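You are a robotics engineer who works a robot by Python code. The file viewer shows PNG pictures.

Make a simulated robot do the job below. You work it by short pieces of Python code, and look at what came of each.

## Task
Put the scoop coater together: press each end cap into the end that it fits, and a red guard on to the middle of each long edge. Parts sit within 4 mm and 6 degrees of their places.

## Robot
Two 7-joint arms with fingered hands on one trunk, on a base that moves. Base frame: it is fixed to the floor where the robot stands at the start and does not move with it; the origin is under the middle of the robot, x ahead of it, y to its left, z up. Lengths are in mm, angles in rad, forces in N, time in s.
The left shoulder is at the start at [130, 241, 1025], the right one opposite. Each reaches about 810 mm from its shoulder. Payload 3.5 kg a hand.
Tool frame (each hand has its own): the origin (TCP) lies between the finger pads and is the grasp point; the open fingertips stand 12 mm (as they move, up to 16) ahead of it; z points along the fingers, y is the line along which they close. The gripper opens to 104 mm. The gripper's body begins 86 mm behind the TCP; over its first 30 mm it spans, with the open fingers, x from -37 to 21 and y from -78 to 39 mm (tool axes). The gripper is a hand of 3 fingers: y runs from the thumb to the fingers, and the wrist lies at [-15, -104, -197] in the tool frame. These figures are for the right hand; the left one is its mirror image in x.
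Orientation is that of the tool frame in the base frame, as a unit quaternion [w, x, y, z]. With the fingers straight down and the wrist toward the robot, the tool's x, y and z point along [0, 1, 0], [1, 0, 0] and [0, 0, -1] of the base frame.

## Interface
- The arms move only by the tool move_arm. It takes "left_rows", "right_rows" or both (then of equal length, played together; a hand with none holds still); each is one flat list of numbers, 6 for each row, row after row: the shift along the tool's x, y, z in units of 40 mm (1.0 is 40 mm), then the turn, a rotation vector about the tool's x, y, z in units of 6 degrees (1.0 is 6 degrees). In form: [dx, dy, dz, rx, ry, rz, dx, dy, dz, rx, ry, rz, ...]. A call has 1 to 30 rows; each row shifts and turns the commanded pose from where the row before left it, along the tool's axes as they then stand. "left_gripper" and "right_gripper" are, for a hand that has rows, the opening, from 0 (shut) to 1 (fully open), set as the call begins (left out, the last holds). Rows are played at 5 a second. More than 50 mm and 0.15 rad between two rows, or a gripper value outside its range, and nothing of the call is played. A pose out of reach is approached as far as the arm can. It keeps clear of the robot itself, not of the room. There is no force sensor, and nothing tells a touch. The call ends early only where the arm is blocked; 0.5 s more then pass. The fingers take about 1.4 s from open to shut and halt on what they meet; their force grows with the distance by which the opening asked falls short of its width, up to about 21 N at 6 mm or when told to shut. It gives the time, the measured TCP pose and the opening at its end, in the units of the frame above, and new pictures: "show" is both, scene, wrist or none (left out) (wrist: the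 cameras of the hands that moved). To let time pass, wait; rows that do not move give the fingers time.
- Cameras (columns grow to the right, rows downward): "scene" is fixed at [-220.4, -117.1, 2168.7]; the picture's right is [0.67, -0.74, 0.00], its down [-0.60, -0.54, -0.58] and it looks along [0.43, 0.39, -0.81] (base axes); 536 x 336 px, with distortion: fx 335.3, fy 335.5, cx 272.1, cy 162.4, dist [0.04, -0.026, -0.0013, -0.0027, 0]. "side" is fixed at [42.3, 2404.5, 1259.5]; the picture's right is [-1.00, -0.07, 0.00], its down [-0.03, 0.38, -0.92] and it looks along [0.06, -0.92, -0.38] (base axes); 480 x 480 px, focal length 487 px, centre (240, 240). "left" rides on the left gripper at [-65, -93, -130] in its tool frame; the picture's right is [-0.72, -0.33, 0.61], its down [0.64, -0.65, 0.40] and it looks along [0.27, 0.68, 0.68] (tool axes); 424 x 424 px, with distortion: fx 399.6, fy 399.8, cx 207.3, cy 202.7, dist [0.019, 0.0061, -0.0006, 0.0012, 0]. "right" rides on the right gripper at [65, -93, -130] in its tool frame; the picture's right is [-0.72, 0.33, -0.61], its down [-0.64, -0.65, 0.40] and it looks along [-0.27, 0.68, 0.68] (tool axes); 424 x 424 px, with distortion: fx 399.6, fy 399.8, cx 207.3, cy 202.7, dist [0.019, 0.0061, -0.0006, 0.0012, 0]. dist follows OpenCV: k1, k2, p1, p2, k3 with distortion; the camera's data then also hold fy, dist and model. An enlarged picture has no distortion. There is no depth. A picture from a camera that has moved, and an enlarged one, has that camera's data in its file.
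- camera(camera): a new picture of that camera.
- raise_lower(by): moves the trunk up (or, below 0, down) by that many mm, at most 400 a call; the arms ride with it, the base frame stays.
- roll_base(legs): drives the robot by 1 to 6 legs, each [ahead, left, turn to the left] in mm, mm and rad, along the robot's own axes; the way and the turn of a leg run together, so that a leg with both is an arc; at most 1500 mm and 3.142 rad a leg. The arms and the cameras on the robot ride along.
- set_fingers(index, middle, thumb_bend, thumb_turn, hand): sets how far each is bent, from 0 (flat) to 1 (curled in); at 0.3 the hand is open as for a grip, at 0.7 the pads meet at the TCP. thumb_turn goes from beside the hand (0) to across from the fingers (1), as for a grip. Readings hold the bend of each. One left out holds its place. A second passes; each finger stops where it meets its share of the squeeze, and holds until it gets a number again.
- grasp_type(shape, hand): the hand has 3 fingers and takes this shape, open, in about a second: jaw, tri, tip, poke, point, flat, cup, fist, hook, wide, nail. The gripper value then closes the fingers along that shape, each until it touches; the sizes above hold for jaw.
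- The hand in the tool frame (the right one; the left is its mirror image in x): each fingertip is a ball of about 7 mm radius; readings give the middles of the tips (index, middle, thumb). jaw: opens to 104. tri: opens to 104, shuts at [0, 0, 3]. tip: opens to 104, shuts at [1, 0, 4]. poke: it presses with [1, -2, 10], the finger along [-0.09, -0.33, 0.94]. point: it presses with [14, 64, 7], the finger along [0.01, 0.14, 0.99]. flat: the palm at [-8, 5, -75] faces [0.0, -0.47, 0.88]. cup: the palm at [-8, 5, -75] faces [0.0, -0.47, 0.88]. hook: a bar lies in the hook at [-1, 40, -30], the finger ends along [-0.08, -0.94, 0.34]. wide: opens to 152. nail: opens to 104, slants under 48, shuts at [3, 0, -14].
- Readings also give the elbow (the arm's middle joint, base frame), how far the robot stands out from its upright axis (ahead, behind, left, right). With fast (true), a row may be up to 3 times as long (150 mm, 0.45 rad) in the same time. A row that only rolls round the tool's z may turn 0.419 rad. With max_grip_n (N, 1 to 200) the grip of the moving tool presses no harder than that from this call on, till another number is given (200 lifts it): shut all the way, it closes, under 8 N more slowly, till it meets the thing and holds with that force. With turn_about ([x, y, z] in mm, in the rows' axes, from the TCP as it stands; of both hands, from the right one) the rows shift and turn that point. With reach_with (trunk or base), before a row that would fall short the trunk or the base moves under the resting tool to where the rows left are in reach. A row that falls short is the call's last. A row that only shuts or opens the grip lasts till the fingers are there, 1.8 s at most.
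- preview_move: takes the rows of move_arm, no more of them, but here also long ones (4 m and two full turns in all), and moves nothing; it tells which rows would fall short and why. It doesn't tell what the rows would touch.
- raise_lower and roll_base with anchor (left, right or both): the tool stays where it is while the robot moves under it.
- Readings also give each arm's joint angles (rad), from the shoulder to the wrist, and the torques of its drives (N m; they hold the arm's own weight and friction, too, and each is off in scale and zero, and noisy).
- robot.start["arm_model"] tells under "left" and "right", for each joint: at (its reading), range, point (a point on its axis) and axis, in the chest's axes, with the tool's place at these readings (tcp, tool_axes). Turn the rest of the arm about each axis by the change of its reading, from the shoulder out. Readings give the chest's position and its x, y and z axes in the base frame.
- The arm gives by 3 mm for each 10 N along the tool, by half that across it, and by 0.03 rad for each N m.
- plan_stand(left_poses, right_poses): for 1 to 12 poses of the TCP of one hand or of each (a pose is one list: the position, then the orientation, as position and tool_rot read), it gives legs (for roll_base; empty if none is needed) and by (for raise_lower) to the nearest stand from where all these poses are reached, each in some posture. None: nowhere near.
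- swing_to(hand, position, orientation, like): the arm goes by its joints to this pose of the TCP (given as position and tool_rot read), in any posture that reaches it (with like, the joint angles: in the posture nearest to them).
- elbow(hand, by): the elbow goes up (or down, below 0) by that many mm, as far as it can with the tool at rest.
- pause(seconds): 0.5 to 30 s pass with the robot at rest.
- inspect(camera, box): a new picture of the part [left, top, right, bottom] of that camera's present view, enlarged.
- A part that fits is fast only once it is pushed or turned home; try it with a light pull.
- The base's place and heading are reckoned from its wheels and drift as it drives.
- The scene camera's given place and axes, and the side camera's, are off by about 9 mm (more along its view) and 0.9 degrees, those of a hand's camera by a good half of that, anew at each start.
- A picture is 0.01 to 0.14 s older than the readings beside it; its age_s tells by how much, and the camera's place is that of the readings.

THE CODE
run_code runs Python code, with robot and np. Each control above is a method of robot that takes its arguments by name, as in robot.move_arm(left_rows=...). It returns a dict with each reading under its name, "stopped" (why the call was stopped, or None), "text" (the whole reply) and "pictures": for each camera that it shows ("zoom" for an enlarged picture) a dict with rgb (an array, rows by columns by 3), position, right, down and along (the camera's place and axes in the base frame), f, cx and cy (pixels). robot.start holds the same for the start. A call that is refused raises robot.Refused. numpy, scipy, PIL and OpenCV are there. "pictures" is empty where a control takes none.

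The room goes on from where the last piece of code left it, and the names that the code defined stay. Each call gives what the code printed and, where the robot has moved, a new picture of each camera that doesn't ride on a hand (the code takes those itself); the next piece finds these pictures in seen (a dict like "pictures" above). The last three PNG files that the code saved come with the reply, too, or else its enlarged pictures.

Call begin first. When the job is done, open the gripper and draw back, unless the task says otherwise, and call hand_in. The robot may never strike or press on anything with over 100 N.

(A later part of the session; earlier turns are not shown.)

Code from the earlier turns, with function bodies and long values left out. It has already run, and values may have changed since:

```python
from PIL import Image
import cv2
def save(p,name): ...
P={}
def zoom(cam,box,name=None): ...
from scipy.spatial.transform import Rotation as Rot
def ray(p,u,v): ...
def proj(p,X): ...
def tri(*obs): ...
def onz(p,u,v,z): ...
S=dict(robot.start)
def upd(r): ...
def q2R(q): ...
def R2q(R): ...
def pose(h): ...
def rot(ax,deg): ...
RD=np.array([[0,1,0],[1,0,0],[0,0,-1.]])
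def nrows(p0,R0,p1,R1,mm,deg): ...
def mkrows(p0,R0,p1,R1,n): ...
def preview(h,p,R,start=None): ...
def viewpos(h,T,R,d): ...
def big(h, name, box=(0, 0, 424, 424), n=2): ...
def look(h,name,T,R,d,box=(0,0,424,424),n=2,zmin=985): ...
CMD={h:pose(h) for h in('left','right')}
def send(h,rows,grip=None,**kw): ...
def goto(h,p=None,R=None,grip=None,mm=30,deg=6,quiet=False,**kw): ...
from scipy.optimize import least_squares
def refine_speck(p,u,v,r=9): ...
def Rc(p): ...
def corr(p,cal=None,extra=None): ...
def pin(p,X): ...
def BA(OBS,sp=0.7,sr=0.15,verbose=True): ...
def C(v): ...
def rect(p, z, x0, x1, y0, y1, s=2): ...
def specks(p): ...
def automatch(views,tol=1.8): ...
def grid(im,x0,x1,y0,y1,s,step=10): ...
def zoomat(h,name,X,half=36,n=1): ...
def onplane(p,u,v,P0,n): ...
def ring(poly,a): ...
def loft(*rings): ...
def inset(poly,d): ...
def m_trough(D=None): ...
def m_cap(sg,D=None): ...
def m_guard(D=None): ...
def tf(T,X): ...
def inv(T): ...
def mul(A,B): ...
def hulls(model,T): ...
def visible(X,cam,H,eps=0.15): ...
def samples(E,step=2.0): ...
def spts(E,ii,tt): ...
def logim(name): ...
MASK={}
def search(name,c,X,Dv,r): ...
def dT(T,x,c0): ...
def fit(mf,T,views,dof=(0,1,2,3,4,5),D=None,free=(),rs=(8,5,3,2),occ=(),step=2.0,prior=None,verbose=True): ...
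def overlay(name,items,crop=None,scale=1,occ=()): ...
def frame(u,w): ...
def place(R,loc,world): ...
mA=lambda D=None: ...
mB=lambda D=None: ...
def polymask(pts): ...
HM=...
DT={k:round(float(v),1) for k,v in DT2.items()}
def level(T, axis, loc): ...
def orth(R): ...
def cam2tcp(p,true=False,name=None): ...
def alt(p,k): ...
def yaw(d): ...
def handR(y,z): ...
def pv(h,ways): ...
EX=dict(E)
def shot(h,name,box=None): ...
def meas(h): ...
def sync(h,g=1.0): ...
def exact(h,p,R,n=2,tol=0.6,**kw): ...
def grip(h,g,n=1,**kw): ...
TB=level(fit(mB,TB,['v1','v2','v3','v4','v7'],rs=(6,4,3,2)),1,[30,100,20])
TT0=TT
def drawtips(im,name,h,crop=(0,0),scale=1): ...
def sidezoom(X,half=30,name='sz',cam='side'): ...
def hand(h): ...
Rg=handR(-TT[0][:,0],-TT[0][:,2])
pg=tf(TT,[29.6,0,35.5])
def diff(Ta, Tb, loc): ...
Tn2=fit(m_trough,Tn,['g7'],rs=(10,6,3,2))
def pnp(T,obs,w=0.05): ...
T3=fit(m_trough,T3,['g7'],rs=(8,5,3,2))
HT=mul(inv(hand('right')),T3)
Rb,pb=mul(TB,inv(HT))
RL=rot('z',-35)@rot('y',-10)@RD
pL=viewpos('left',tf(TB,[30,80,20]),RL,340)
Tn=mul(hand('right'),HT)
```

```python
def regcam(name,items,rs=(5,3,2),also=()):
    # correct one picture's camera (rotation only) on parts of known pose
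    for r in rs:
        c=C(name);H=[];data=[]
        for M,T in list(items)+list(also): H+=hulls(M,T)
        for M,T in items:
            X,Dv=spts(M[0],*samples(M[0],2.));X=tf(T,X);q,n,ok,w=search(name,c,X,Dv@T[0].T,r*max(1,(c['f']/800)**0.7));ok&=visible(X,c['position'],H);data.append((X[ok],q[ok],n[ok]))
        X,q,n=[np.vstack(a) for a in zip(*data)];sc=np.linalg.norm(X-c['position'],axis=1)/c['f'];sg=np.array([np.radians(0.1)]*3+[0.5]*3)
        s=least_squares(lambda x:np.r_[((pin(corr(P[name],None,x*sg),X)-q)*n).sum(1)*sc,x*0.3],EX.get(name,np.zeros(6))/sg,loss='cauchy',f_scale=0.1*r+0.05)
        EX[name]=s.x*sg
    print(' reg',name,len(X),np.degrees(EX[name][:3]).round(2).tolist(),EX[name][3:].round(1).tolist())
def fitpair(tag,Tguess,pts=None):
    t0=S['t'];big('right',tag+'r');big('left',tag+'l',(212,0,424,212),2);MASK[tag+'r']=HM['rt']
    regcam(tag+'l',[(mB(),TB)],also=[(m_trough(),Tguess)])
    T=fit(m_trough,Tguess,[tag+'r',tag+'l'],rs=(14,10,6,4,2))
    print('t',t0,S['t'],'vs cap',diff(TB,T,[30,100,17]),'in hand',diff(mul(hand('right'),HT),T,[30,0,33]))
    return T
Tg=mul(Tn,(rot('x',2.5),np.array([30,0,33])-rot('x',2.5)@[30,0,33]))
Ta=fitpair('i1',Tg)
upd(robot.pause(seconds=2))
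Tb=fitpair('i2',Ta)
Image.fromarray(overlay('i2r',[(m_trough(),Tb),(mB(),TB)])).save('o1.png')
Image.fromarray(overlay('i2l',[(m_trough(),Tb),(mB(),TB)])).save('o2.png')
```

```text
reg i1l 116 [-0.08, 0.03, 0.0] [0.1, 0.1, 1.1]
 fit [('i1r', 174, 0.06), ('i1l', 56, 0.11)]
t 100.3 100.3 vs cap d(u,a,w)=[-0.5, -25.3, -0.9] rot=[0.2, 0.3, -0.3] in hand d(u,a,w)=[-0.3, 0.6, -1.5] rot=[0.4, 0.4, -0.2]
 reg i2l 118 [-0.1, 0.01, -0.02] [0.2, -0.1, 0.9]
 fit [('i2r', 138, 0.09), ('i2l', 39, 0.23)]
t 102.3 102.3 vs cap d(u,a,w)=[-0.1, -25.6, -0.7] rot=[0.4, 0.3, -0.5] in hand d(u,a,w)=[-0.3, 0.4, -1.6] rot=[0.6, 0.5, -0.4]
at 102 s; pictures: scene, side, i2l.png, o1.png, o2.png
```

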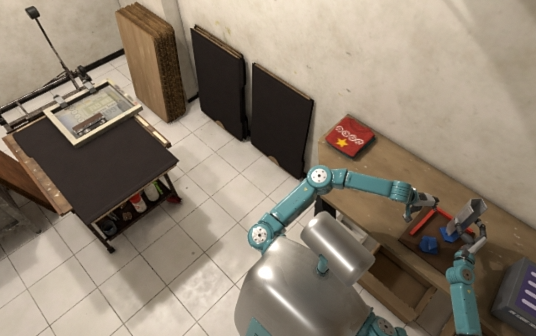

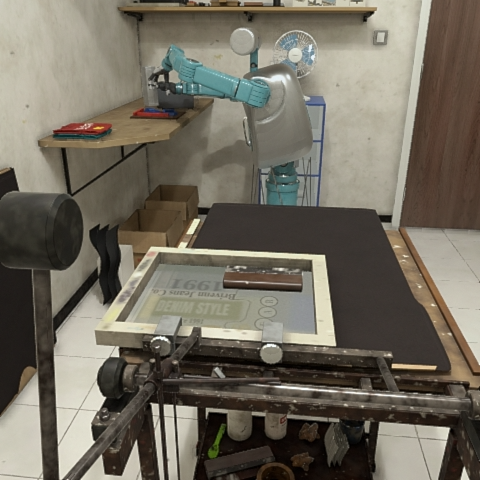

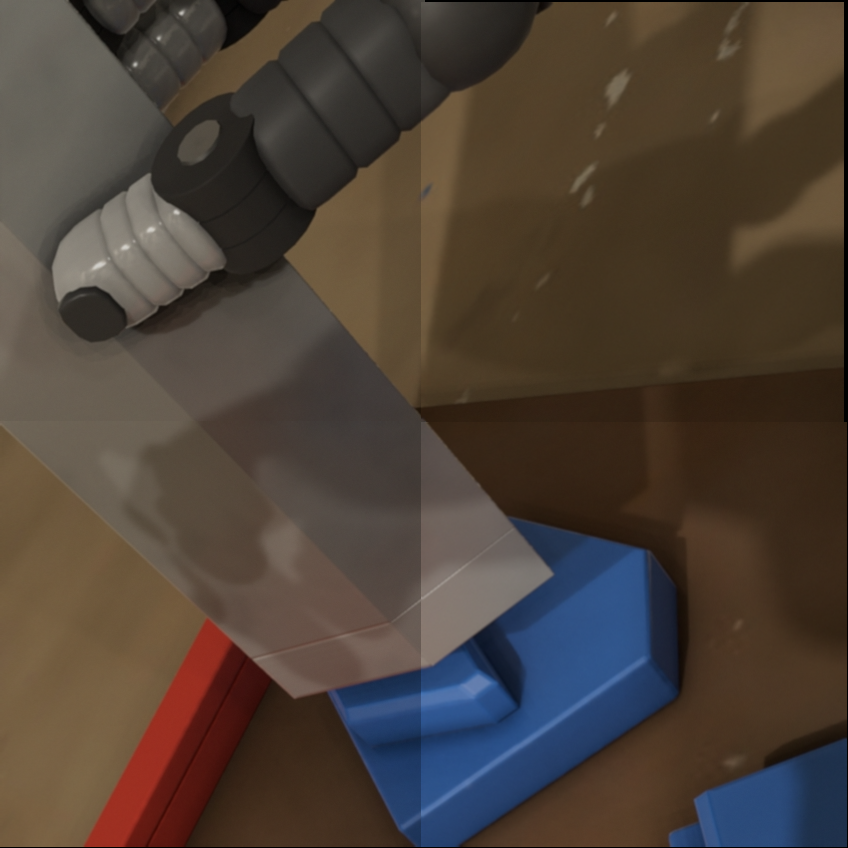

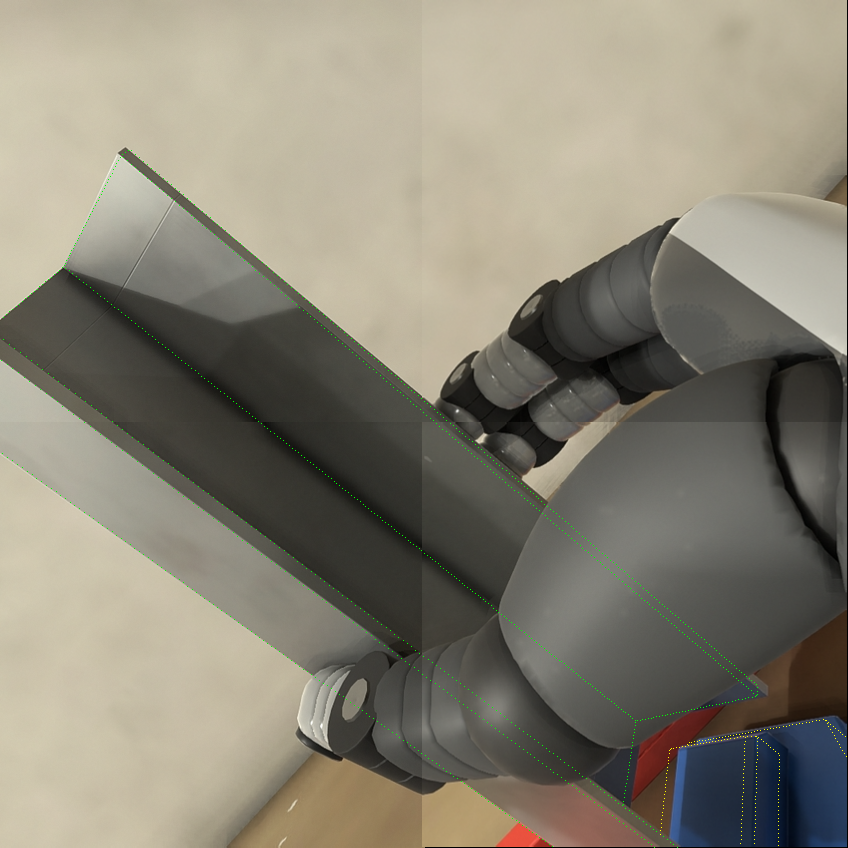

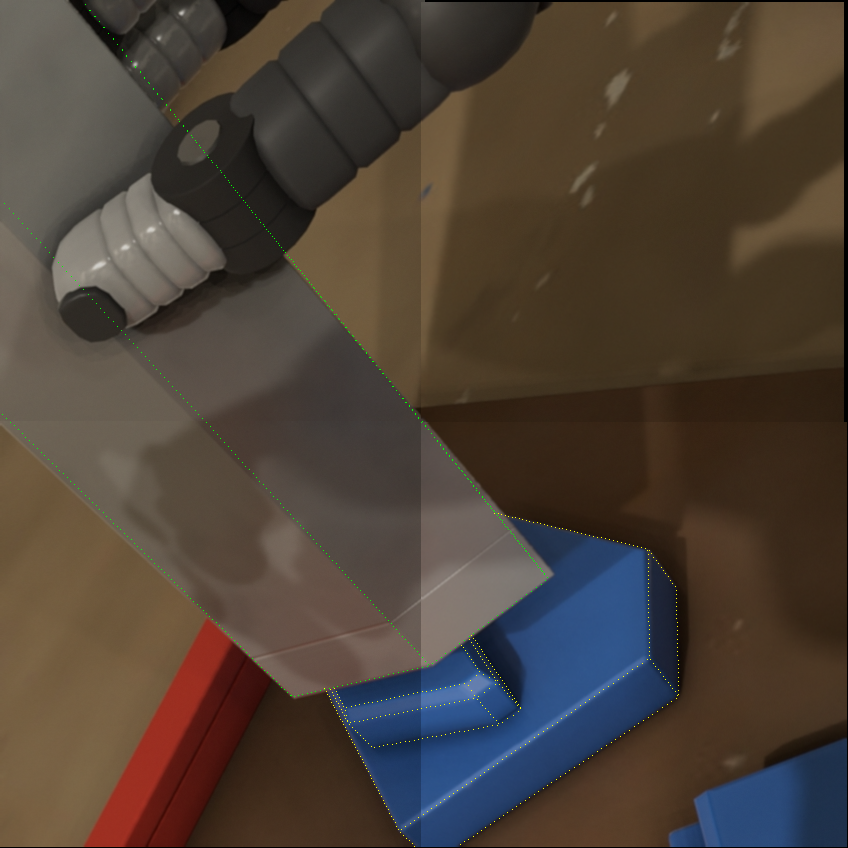

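```python
def pnpl(T,pts,lines=(),w=0.05):
    c0=np.mean([tf(T,o[1]) for o in pts],0)
    def res(x):
        T2=dT(T,np.r_[x[:3]/100,x[3:]],c0);o=[(pin(C(v),tf(T2,X))[0]-uv)*800/C(v)['f'] for v,X,uv in pts]
        for v,(u_,w_),uv in lines:
            a,b=pin(C(v),tf(T2,[[u_,-10,w_],[u_,60,w_]]));t=(b-a)/np.linalg.norm(b-a);d=np.array(uv)-a;o.append([(t[0]*d[1]-t[1]*d[0])*800/C(v)['f']])
        return np.concatenate(o+[x*w])
    s=least_squares(res,np.zeros(6));x=s.x;print(' res',s.fun[:-6].round(1));return dT(T,np.r_[x[:3]/100,x[3:]],c0)
pts=[('i2l',[60,100,51],(553,575)),('i2l',[60,100,25.7],(434,664)),('i2l',[43.3,100,0],(295,698)),('i2r',[0,-100,43.7],(125,148)),('i2r',[3,-100,3],(66,268)),('i2r',[0,100,43.7],(767,686))]
lines=[('i2l',(43.3,0),(0,427)),('i2l',(60,25.7),(0,222)),('i2l',(60,51),(287,257)),('i2l',(60,51),(70,0))]
Tc=pnpl(Tb,pts,lines);print(diff(TB,Tc,[30,100,17]))
MASK['i2r']=HM['rt']
regcam('i2r',[(mB(),TB)],rs=(10,6,3,2),also=[(m_trough(),Tc)])
Tc=pnpl(Tb,pts,lines);print(diff(TB,Tc,[30,100,17]))
Td=fit(m_trough,Tc,['i2r','i2l'],rs=(3,2,2));print(diff(TB,Td,[30,100,17]))
Image.fromarray(overlay('i2r',[(m_trough(),Td),(mB(),TB)])).save('o1.png')
Image.fromarray(overlay('i2l',[(m_trough(),Td),(mB(),TB)])).save('o2.png')
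```

```text
res [-0.1  0.8 -0.4 -0.4  1.1 -2.7  0.   2.5 -0.  -1.2 -2.3  1.4  5.   3.  -1.9 -2.2]
d(u,a,w)=[0.6, -25.9, 1.1] rot=[1.5, 2.1, -0.9]
 reg i2r 48 [-0.01, 0.02, 0.27] [0.1, 0.1, -0.2]
 res [ 0.1  0.9 -0.3 -0.1  1.2 -2.2 -0.2  2.2  0.2 -1.2 -2.4  1.   4.9  3.  -1.9 -2.2]
d(u,a,w)=[1.3, -26.1, 1.1] rot=[1.6, 2.0, -1.3]
 fit [('i2r', 118, 0.06), ('i2l', 87, 0.11)]
d(u,a,w)=[1.3, -26.6, 1.7] rot=[1.7, 2.4, -1.4]
at 102 s; pictures: o1.png, o2.png
```

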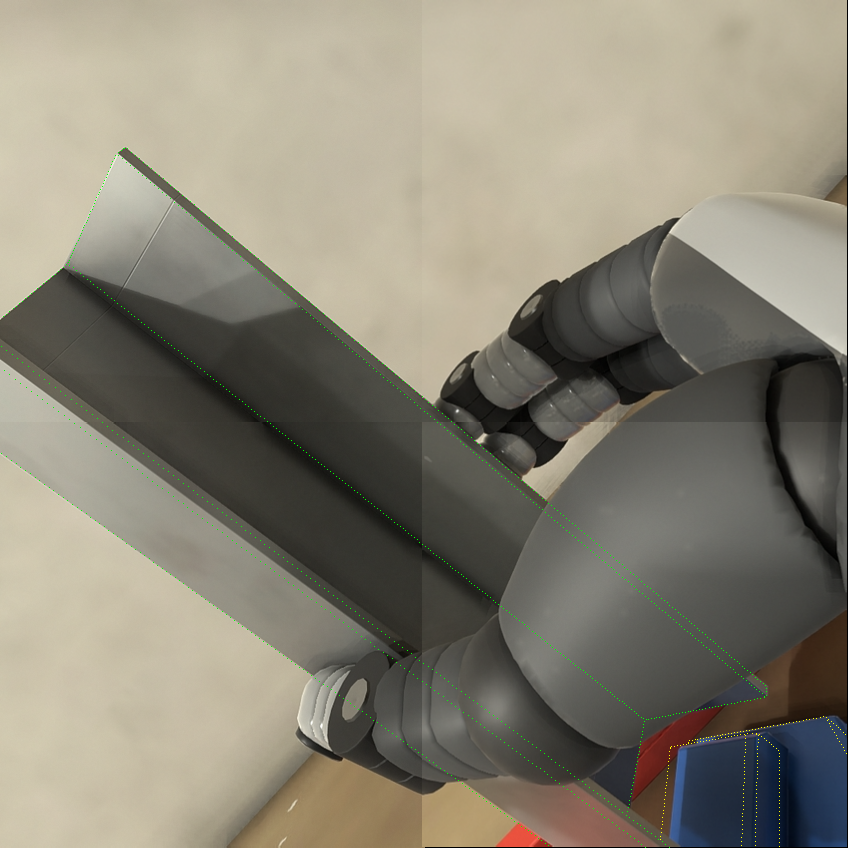

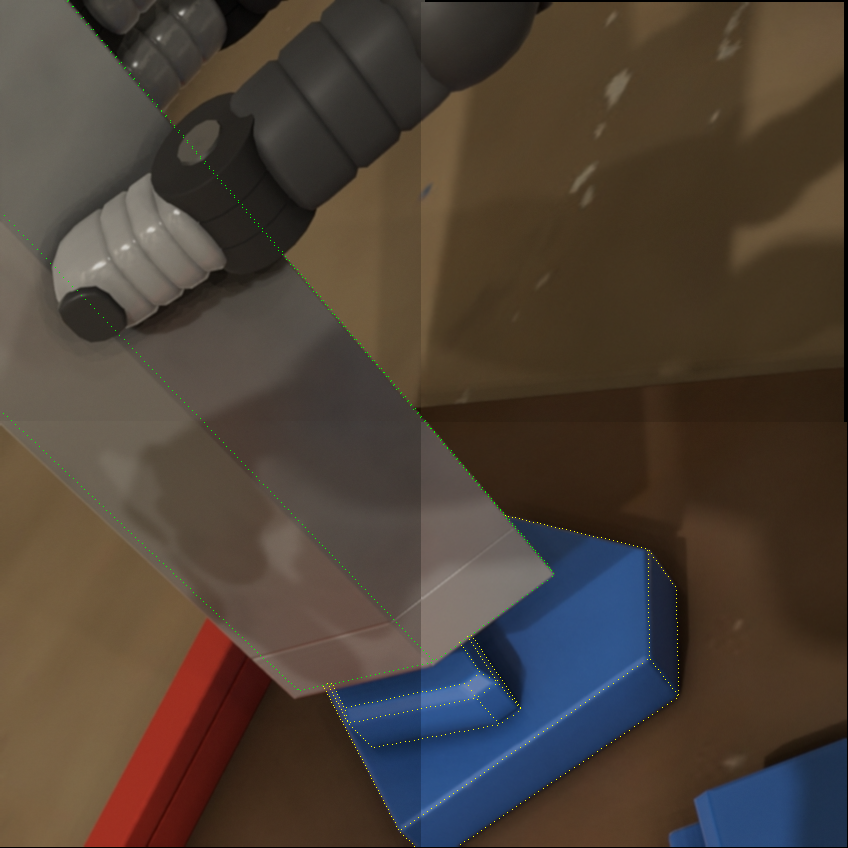

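```python
def joint(objs,views,rs=(4,3,2),sp=0.7,sr=0.15,step=2.0,verbose=True,camfree=True):
    # objs: name -> dict(m=modelfn,T=pose,dof=(),D=dims,free=(),views=optional)
    objs={k:dict(o) for k,o in objs.items()};sg=np.array([np.radians(sr)]*3+[sp]*3)
    for r in rs:
        data=[];sl={};n0=6*len(views)
        for k,o in objs.items():
            o['M']=o['m'](o.get('D'));o['it']=samples(o['M'][0],step);o['X'],o['Dv']=spts(o['M'][0],*o['it']);o['c0']=tf(o['T'],o['X']).mean(0);o['H']=hulls(o['M'],o['T'])
            m=len(o.get('dof',()))+len(o.get('free',()));sl[k]=slice(n0,n0+m);n0+=m
        for j,v in enumerate(views):
            c=C(v);ks=[k for k,o in objs.items() if v in o.get('views',views)];H=sum([objs[k]['H'] for k in ks],[])
            for k in ks:
                o=objs[k];Xw=tf(o['T'],o['X']);q,n,ok,w=search(v,c,Xw,o['Dv']@o['T'][0].T,r*max(1,(c['f']/800)**0.7));ok&=visible(Xw,c['position'],H)
                if ok.sum(): data.append((j,k,np.where(ok)[0],q[ok],n[ok],np.sqrt(w[ok]),np.linalg.norm(Xw[ok]-c['position'],axis=1)/c['f']))
        def un(x,k):
            o=objs[k];xx=x[sl[k]];dof=list(o.get('dof',()));y=np.zeros(6);y[dof]=xx[:len(dof)];y[:3]/=100;D=dict(o['D']) if o.get('D') else None
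            for f_,val in zip(o.get('free',()),xx[len(dof):]): D[f_]=D[f_]+val
            return dT(o['T'],y,o['c0']),D
        def res(x,sep=False):
            cs=[corr(P[v],None,x[6*j:6*j+6]*sg) for j,v in enumerate(views)];XW={}
            for k,o in objs.items():
                T,D=un(x,k);XW[k]=tf(T,spts(o['m'](D)[0],*o['it'])[0] if o.get('free') else o['X'])
            out=[((pin(cs[j],XW[k][i])-q)*n).sum(1)*sc*(1 if sep else w) for j,k,i,q,n,w,sc in data]
            if sep: return out
            e=np.concatenate(out);f_=0.1*r+0.05;e=np.sign(e)*f_*np.sqrt(np.log1p((e/f_)**2))
            return np.r_[e,x[:6*len(views)]*(0.35 if camfree else 100),x[6*len(views):]*0.03]
        x0=np.zeros(n0)
        for j,v in enumerate(views): x0[6*j:6*j+6]=EX.get(v,np.zeros(6))/sg
        s=least_squares(res,x0,max_nfev=25)
        rr=res(s.x,True)
        for j,v in enumerate(views): EX[v]=s.x[6*j:6*j+6]*sg
        for k,o in objs.items(): o['T'],o['D']=un(s.x,k)
    if verbose:
        print(' ',[(views[d[0]],d[1],len(e),round(float(np.median(np.abs(e))),2)) for d,e in zip(data,rr)])
        print(' ',{v:(np.degrees(EX[v][:3]).round(2).tolist(),EX[v][3:].round(1).tolist()) for v in views[-3:]})
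    return objs
ALL=(0,1,2,3,4,5)
old=['v5','v6','v7','v7a','w1','w2','w3','w4','w5','w6'];EXs=dict(EX)
o=joint({'T':dict(m=m_trough,T=TT0,dof=(2,3,4,5),D=dict(DT,hf=44,hn=52,hk=26,ub=44),free=('hf','hn','hk','ub','W'))},old+['g5'],rs=(3,2,2),step=3)
print(o['T']['D'],o['T']['T'][1]);EX.update(EXs)
big('right','i2z',(304,304,424,424),2)
```

```text
[('v5', 'T', 434, 0.04), ('v6', 'T', 298, 0.02), ('v7', 'T', 484, 0.04), ('v7a', 'T', 247, 0.04), ('w1', 'T', 405, 0.03), ('w2', 'T', 410, 0.03), ('w3', 'T', 344, 0.05), ('w4', 'T', 316, 0.03), ('w5', 'T', 340, 0.05), ('w6', 'T', 392, 0.05), ('g5', 'T', 211, 0.03)]
  {'w5': ([0.05, 0.01, -0.01], [0.0, -0.4, -0.3]), 'w6': ([0.03, -0.08, 0.01], [0.6, -0.2, -0.3]), 'g5': ([0.03, 0.02, 0.02], [0.1, -0.3, 0.1])}
{'L': 200, 'W': np.float64(60.161629995270566), 't': 3.0, 'hf': np.float64(44.22471958137155), 'hn': np.float64(52.21599863230276), 'ub': np.float64(43.35358786638616), 'hk': np.float64(26.30838950321696)} [663.9   4.2 850.3]
at 102 s; pictures: i2z.png
```

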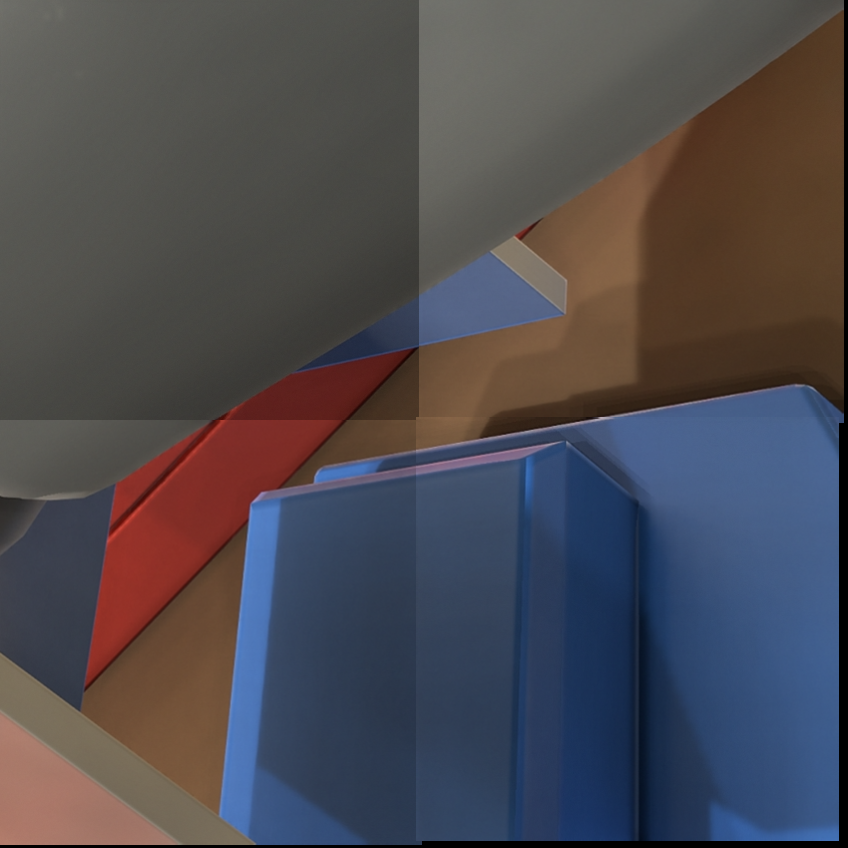

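```python
DT.update(hf=44,hn=52,hk=26.1,ub=43.3)
TT0=o['T']['T'];TT0=(TT0[0],TT0[1]+[0,0,0.2])
def solve(T,obs,groups,sp=1.0,sr=0.2):
    # obs: (view,'T' or pose, local point or (p0,p1) line, pixel); groups: lists of views sharing one camera
    sg=np.array([np.radians(sr)]*3+[sp]*3);c0=tf(T,[30,0,20]);gi={v:j for j,g in enumerate(groups) for v in g}
    def res(x):
        T2=dT(T,np.r_[x[:3]/100,x[3:6]],c0);o=[]
        for v,W,X,uv in obs:
            c=corr(P[v],None,x[6+6*gi[v]:12+6*gi[v]]*sg);Xw=np.atleast_2d(tf(T2 if isinstance(W,str) else W,X));q=pin(c,Xw);sc=np.linalg.norm(Xw[0]-c['position'])/c['f']/0.2
            if len(q)==1: o.append((q[0]-uv)*sc)
            else: t=(q[1]-q[0])/np.linalg.norm(q[1]-q[0]);d=np.array(uv)-q[0];o.append([(t[0]*d[1]-t[1]*d[0])*sc])
        return np.concatenate(o+[x[:6]*0.05,x[6:]])
    s=least_squares(res,np.zeros(6+6*len(groups)),loss='soft_l1',f_scale=2);x=s.x
    print(' res mm',(s.fun[:-len(x)]*0.2).round(1))
    for v,j in gi.items(): EX[v]=x[6+6*j:12+6*j]*sg
    print(' cams',[(np.degrees(EX[g[0]][:3]).round(2).tolist(),EX[g[0]][3:].round(1).tolist()) for g in groups])
    return dT(T,np.r_[x[:3]/100,x[3:6]],c0)
L_=lambda u,w:[[u,-10,w],[u,60,w]]
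obs=[(v,'T',X,uv) for v,X,uv in [('i2l',[60,100,52],(553,575)),('i2l',[60,100,26.1],(434,664)),('i2l',[43.3,100,0],(295,698)),('i2r',[0,-100,44],(125,148)),('i2r',[3,-100,3],(66,268)),('i2z',[0,100,44],(567,281)),('i2z',[3,100,44],(565,313)),('i2z',[[3,100,3],[30,100,3]],(112,485)),('i2z',[[3,100,3],[30,100,3]],(83,700)),
 ('i2l',L_(43.3,0),(0,427)),('i2l',L_(60,26.1),(0,222)),('i2l',L_(60,52),(287,257)),('i2l',L_(60,52),(70,0)),('i2z',L_(57,52),(0,655)),('i2z',L_(60,52),(0,712)),('i2r',L_(60,26.1),(0,453))]]
obs+=[('i2z',TB,[4.8,87.4,4.6],(252,503)),('i2z',TB,[3.3,100,31.7],(637,503)),('i2z',TB,[3.3,90.6,31.7],(565,441)),('i2z',TB,[-4.8,100,45.4],(805,384)),('i2z',TB,[-4.8,100,0],(316,470)),
 ('i2l',TB,[64.8,100,0],(402,830)),('i2l',TB,[64.8,100,55.4],(649,657)),('i2l',TB,[40.8,100,67.5],(648,549)),('i2l',TB,[64.8,112.9,55.4],(679,695)),('i2l',TB,[56.7,100,31.7],(518,708))]
Tc=solve(Td,obs,[['i2r','i2z'],['i2l']]);print(diff(TB,Tc,[30,100,17]))
o=joint({'T':dict(m=m_trough,T=Tc,dof=ALL),'B':dict(m=mB,T=TB)},['i2r','i2z','i2l'],rs=(2,1.5),step=1.5)
Td=o['T']['T'];print(diff(TB,Td,[30,100,17]))
for i,v in enumerate(['i2z','i2l']): Image.fromarray(overlay(v,[(m_trough(),Td),(mB(),TB)])).save('o%d.png'%i)
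```

```text
res mm [ 0.3 -0.2 -0.2  0.2 -0.1  0.   0.2  0.1 -0.3 -0.1 -0.1 -0.2 -0.1  0.2  0.5 -0.1  0.4  0.4 -0.2 -0.3  0.1 -0.2  0.  -0.1 -1.3  0.4  0.4  0.   0.2 -0.1 -0.1
 -0.2 -0.1 -0.3  0.1  0.  -0.  -0.2 -0.2 -0.   0.1  0.8  0.1]
 cams [([0.05, -0.25, 0.09], [-1.4, 1.2, 0.1]), ([-0.06, -0.01, 0.18], [-0.2, -0.1, 0.1])]
d(u,a,w)=[2.1, -27.0, -0.0] rot=[1.5, 1.0, -0.8]
  [('i2r', 'T', 241, 0.02), ('i2r', 'B', 62, 0.07), ('i2z', 'T', 36, 0.04), ('i2z', 'B', 65, 0.04), ('i2l', 'T', 189, 0.04), ('i2l', 'B', 124, 0.08)]
  {'i2r': ([-0.03, -0.18, 0.04], [-1.5, 1.0, 0.7]), 'i2z': ([-0.12, -0.25, 0.19], [-1.3, 0.5, 0.3]), 'i2l': ([-0.07, -0.07, 0.15], [0.5, -0.2, 0.7])}
d(u,a,w)=[1.9, -26.7, -0.1] rot=[1.4, 0.8, -0.8]
at 102 s; pictures: o0.png, o1.png
```

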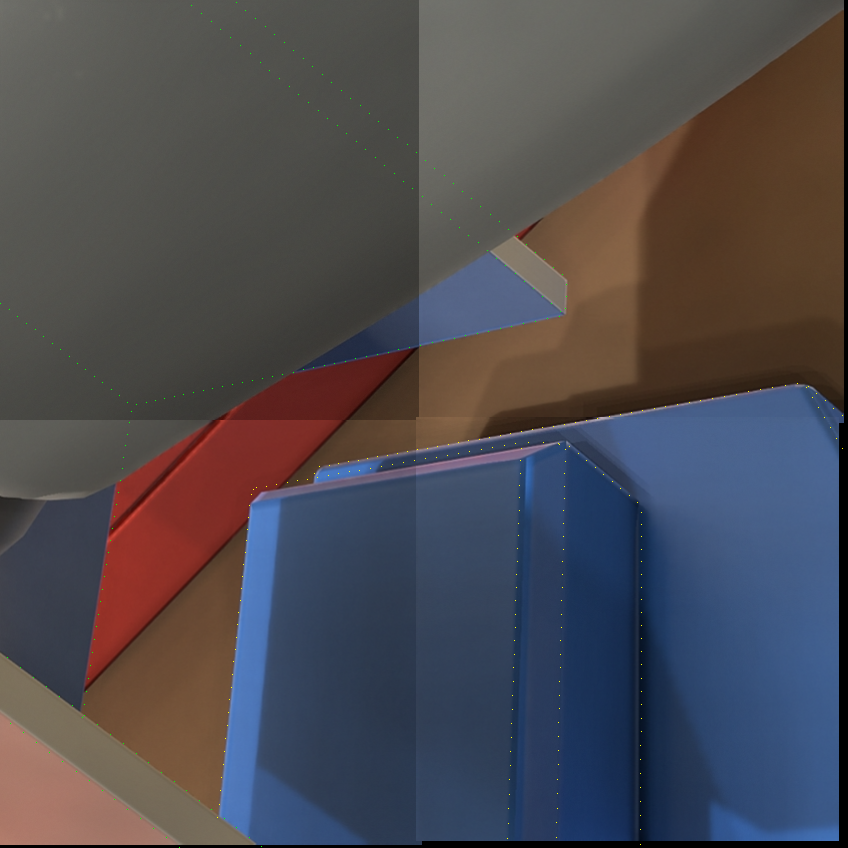

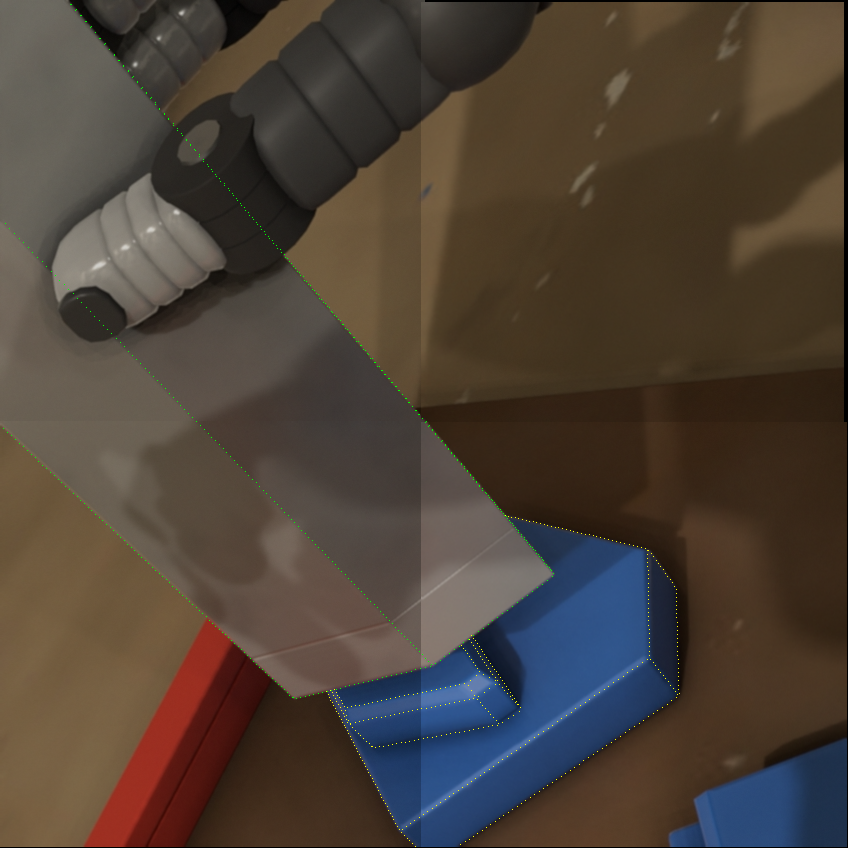

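```python
def off(T,u=0,a=0,w=0): return (T[0],tf(T,[u,a,w]))
def carry(h,Tnow,Twant,**kw):
    D=mul(Twant,inv(Tnow));R,p=mul(D,(CMD[h][1],CMD[h][0]));return goto(h,p,R,**kw)
def trackB(tag,prev,Tg,Tcap,capfree=(),rs=(5,3,2,1.5)):
    big('right',tag+'r');big('right',tag+'z',(304,304,424,424),2);big('left',tag+'l',(212,0,424,212),2);MASK[tag+'r']=HM['rt']
    for s in 'rzl': EX[tag+s]=EX[prev+s].copy()
    m=np.zeros((848,848),np.uint8);cv2.fillPoly(m,[np.array([(0,0),(848,0),(848,30),(430,305),(100,505),(0,510)])],1);MASK[tag+'z']=m>0
    o=joint({'T':dict(m=m_trough,T=Tg,dof=ALL),'B':dict(m=mB,T=Tcap,dof=capfree)},[tag+s for s in 'rzl'],rs=rs,step=1.5)
    T,Tc=o['T']['T'],o['B']['T'];print('t',S['t'],'vs cap',diff(Tc,T,[30,100,17]),'cap moved',diff(Tcap,Tc,[30,100,17]))
    for i,s in enumerate('zl'): Image.fromarray(overlay(tag+s,[(m_trough(),T),(mB(),Tc)])).save('o%d.png'%i)
    return T,Tc
Tw=off(TB,0,-15.8,-0.6)
carry('right',Td,Tw,mm=4,deg=0.6)
Te,_=trackB('i3','i2',Tw,TB)
```

```text
right at [ 715.9 -282.2  989.3] err [ 0.8  1.7 -0.6] rot [ 0.1 -0.1  0. ] w 50.4 j [1.08, 1.03, -0.71, 1.82, 0.04, -0.4, 2.74]
  [('i3r', 'T', 119, 0.09), ('i3r', 'B', 71, 0.06), ('i3z', 'T', 17, 0.01), ('i3z', 'B', 64, 0.09), ('i3l', 'T', 202, 0.02), ('i3l', 'B', 107, 0.07)]
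  {'i3r': ([0.05, -0.19, -0.06], [-1.2, 1.1, 2.2]), 'i3z': ([-0.05, -0.25, 0.13], [-1.4, 0.4, 0.3]), 'i3l': ([-0.09, -0.06, 0.16], [0.5, -0.4, 0.8])}
t 103.6 vs cap d(u,a,w)=[-1.2, -15.5, -1.4] rot=[0.2, -0.5, -0.2] cap moved d(u,a,w)=[-0.0, -0.0, -0.0] rot=[0.0, 0.0, 0.0]
at 104 s; pictures: scene, side, i3l.png, o0.png, o1.png
```

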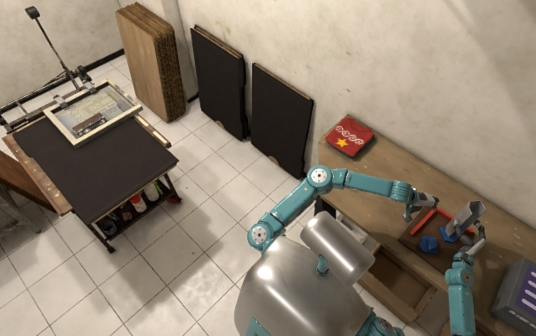

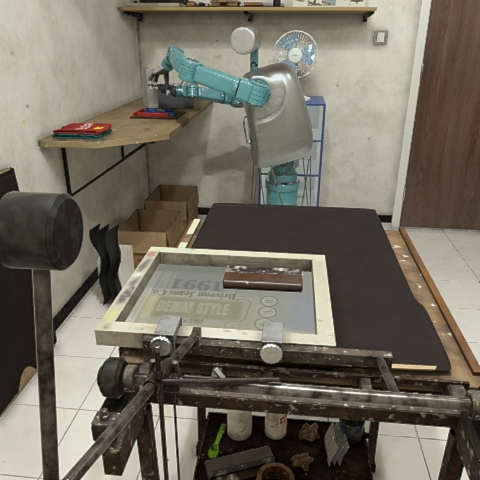

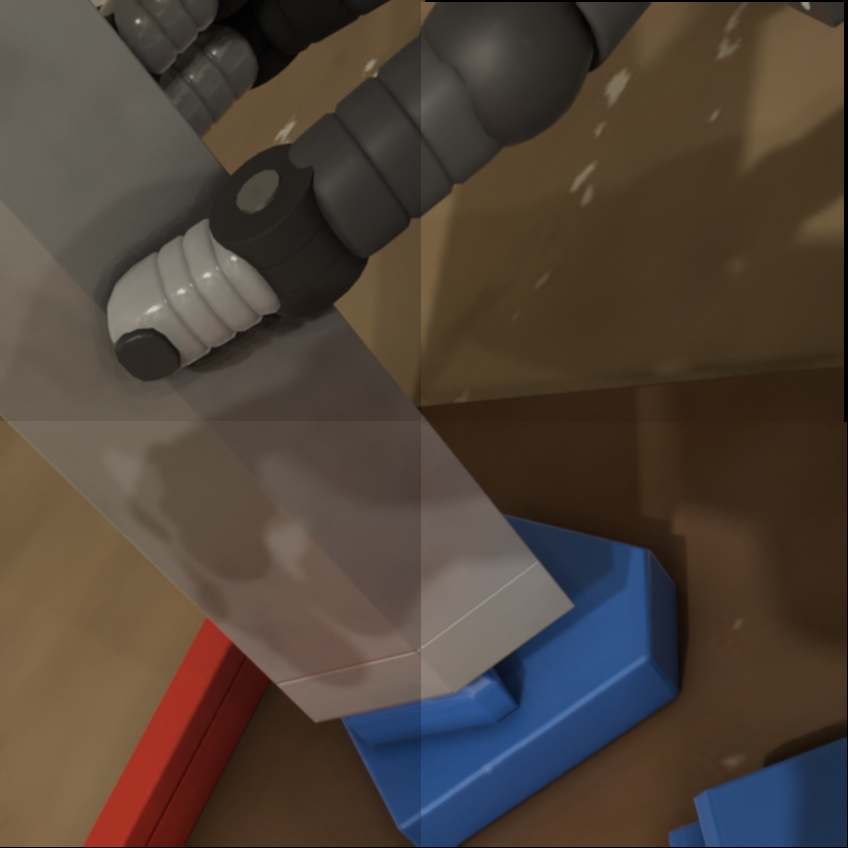

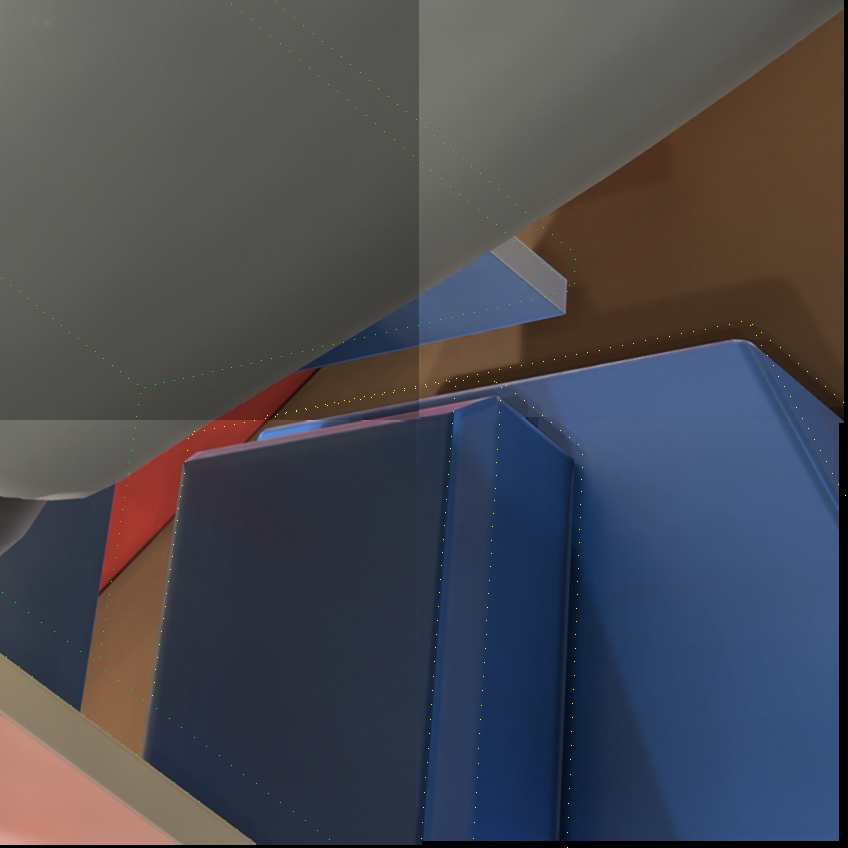

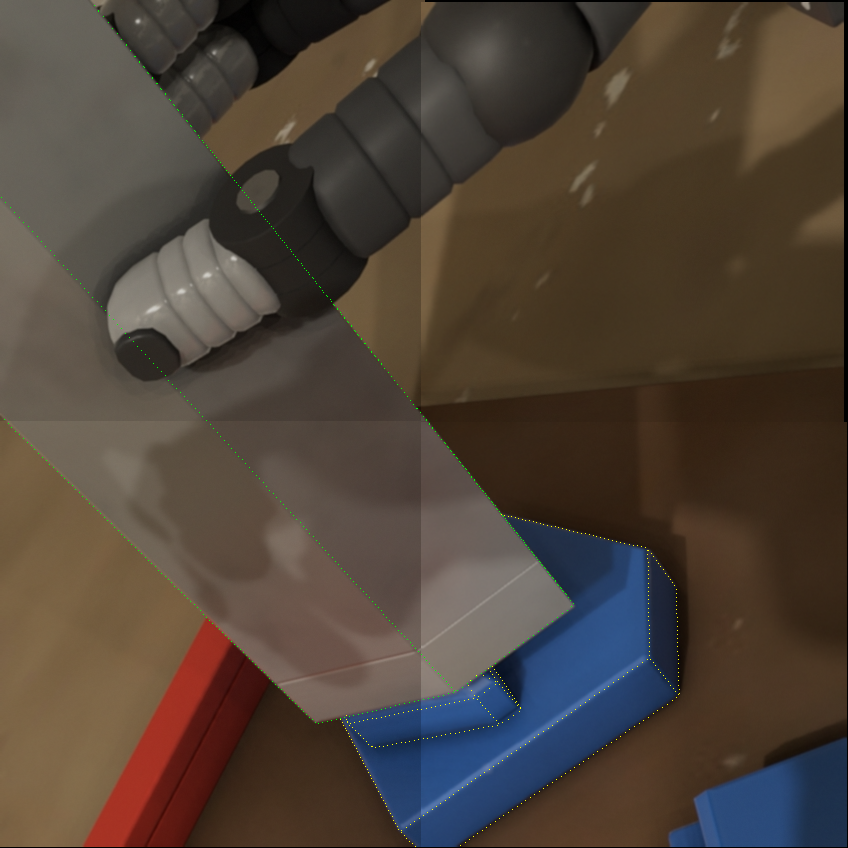

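```python
def mkobs(t,lp,zc,TBc):
    l,r,z=t+'l',t+'r',t+'z'
    ob=[(v,'T',X,uv) for v,X,uv in [(l,[60,100,52],lp[0]),(l,[60,100,26.1],lp[1]),(l,[43.3,100,0],lp[2]),(r,[0,-100,44],(125,148)),(r,[3,-100,3],(66,268)),(z,[0,100,44],(567,281)),(z,[3,100,44],(565,313)),(z,[[3,100,3],[30,100,3]],(113,485)),(z,[[3,100,3],[30,100,3]],(81,705)),
     (l,L_(43.3,0),lp[3]),(l,L_(60,26.1),lp[4]),(l,L_(60,52),lp[5]),(l,L_(60,52),lp[6]),(z,L_(57,52),(0,655)),(z,L_(60,52),(0,712)),(r,L_(60,26.1),(0,453))]]
    ob+=[(z,TBc,[5.3,87.4,4.6],zc[0]),(z,TBc,[3.3,100,31.7],zc[1]),(z,TBc,[3.3,90.6,31.7],zc[2]),(z,TBc,[-4.8,100,45.4],zc[3]),(z,TBc,[-4.8,100,0],zc[4]),
     (l,TBc,[64.8,100,0],(402,830)),(l,TBc,[64.8,100,55.4],(649,657)),(l,TBc,[40.8,100,67.5],(648,549)),(l,TBc,[64.8,112.9,55.4],(679,695)),(l,TBc,[56.7,100,31.7],(518,708))]
    return ob
Te=solve(Te,mkobs('i3',[(575,606),(458,691),(316,722),(0,416),(0,202),(334,306),(97,0)],[(186,461),(573,458),(497,397),(745,339),(259,434)],TB),[['i3r','i3z'],['i3l']],sp=1.5);print(diff(TB,Te,[30,100,17]))
o=joint({'T':dict(m=m_trough,T=Te,dof=ALL),'B':dict(m=mB,T=TB)},['i3r','i3z','i3l'],rs=(2,1.5),step=1.5,sp=1.5)
Te=o['T']['T'];print(diff(TB,Te,[30,100,17]))
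for i,v in enumerate(['i3z']): Image.fromarray(overlay(v,[(m_trough(),Te),(mB(),TB)])).save('o%d.png'%i)
```

```text
res mm [ 0.1 -0.1 -0.5  0.2  0.  -0.   0.1  0.1 -0.3 -0.1 -0.1 -0.2 -0.1  0.2  0.4  0.   0.1  0.4  0.2 -0.9  0.1 -0.2  0.1 -0.1 -0.6  0.4  0.7  0.   0.1 -0.2 -0.1
 -0.  -0.1 -0.3  0.1  0.1 -0.  -0.1 -0.2 -0.   0.1  0.8  0.1]
 cams [([0.17, -0.14, -0.03], [-2.0, -0.1, -0.6]), ([-0.05, 0.02, 0.15], [-0.4, -0.1, -0.1])]
d(u,a,w)=[0.2, -17.0, -0.9] rot=[0.3, 0.4, 0.1]
  [('i3r', 'T', 253, 0.04), ('i3r', 'B', 61, 0.1), ('i3z', 'T', 41, 0.02), ('i3z', 'B', 73, 0.06), ('i3l', 'T', 261, 0.04), ('i3l', 'B', 111, 0.09)]
  {'i3r': ([0.03, 0.02, 0.06], [-2.4, -0.5, 0.1]), 'i3z': ([0.03, -0.04, 0.02], [-2.2, -0.4, 0.3]), 'i3l': ([-0.11, -0.05, 0.07], [0.4, -0.3, 0.8])}
d(u,a,w)=[0.3, -17.0, -1.0] rot=[0.3, 0.3, -0.1]
at 104 s; pictures: o0.png
```

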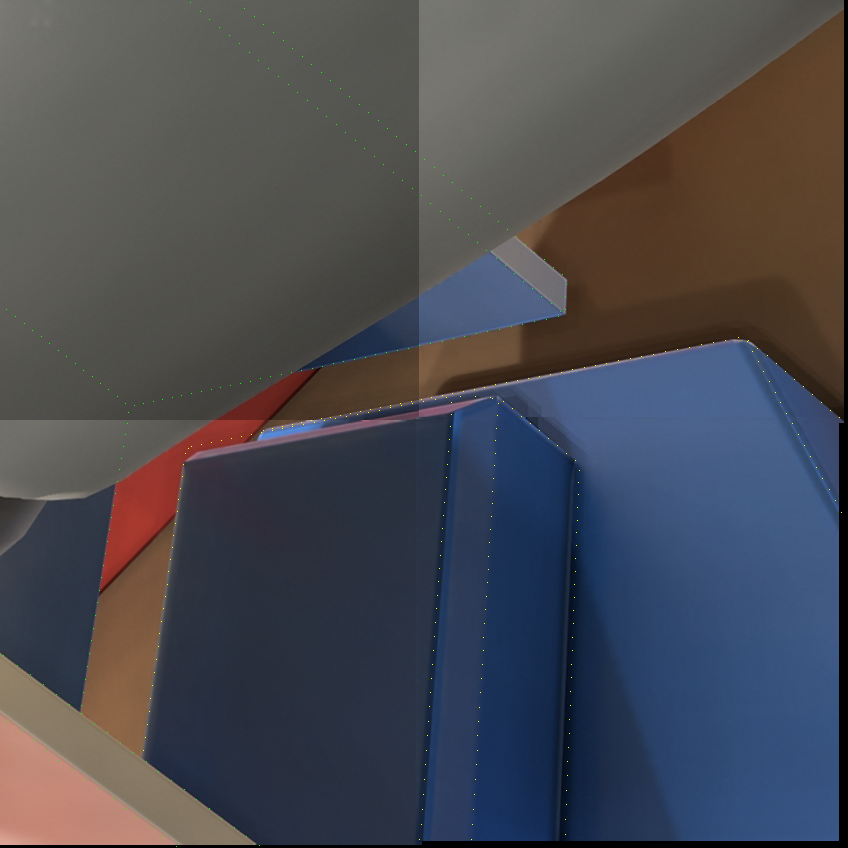

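```python
AM=robot.start['arm_model']
def fk(h,q=None):
    m=AM[h];q=np.array(S[h+'_joint angles'] if q is None else q);T=(np.array(S['chest axes']).T,np.array(S['chest position']));pts=[];axs=[]
    for i in range(7):
        p=np.array(m['point'][i]);a=np.array(m['axis'][i]);pts.append(tf(T,p));axs.append(T[0]@a)
        R=Rot.from_rotvec(a/np.linalg.norm(a)*(q[i]-m['at'][i])).as_matrix();T=mul(T,(R,p-R@p))
    tcp=tf(T,m['tcp']);J=np.array([np.cross(a,(tcp-p)/1000) for p,a in zip(pts,axs)]);return tcp,J
def force(h,tau0):
    _,J=fk(h);return np.linalg.lstsq(J,np.array(S[h+'_joint torques'])-tau0,rcond=None)[0]
print(fk('right')[0],S['right_position'])
Tw=off(TB,0,-14,-0.4);carry('right',Te,Tw,mm=2,deg=0.5);tau0=np.array(S['right_joint torques'])
for a in(-10,-6):
    Tw2=off(TB,0,a,-0.3);carry('right',Tw,Tw2,mm=1.5);Tw=Tw2;print(force('right',tau0),S['right_fingertips'])
big('right','i4r');big('right','i4z',(304,304,424,424),2);big('left','i4l',(212,0,424,212),2)
```

```text
[ 716.4 -282.7  990.1] [715.9, -282.2, 989.3]
right at [ 715.9 -285.5  987.3] err [ 1.3 -0.6  0.5] rot [-0.   0.  -0.2] w 50.5 j [1.04, 1.02, -0.67, 1.81, 0.06, -0.39, 2.7]
right at [ 716.3 -284.4  981.8] err [ 1.8  0.6 -1. ] rot [-0.2  0.2  0.2] w 50.5 j [0.99, 0.98, -0.6, 1.8, 0.12, -0.38, 2.59]
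[-1.6  0.3  0.6] [[5.7, 32.9, 4.4], [-11.6, 33.8, 4.4], [-1.1, -36.9, 3.4]]
right at [ 716.2 -285.8  978.1] err [ 1.7 -0.8 -0.7] rot [-0.1  0.   0.2] w 50.2 j [0.97, 0.98, -0.59, 1.8, 0.11, -0.37, 2.59]
[-2.7  0.2  0.4] [[5.7, 32.9, 4.4], [-11.6, 33.8, 4.4], [-0.1, -36.1, 4.0]]
at 106 s; pictures: scene, side, i4r.png, i4z.png, i4l.png
```

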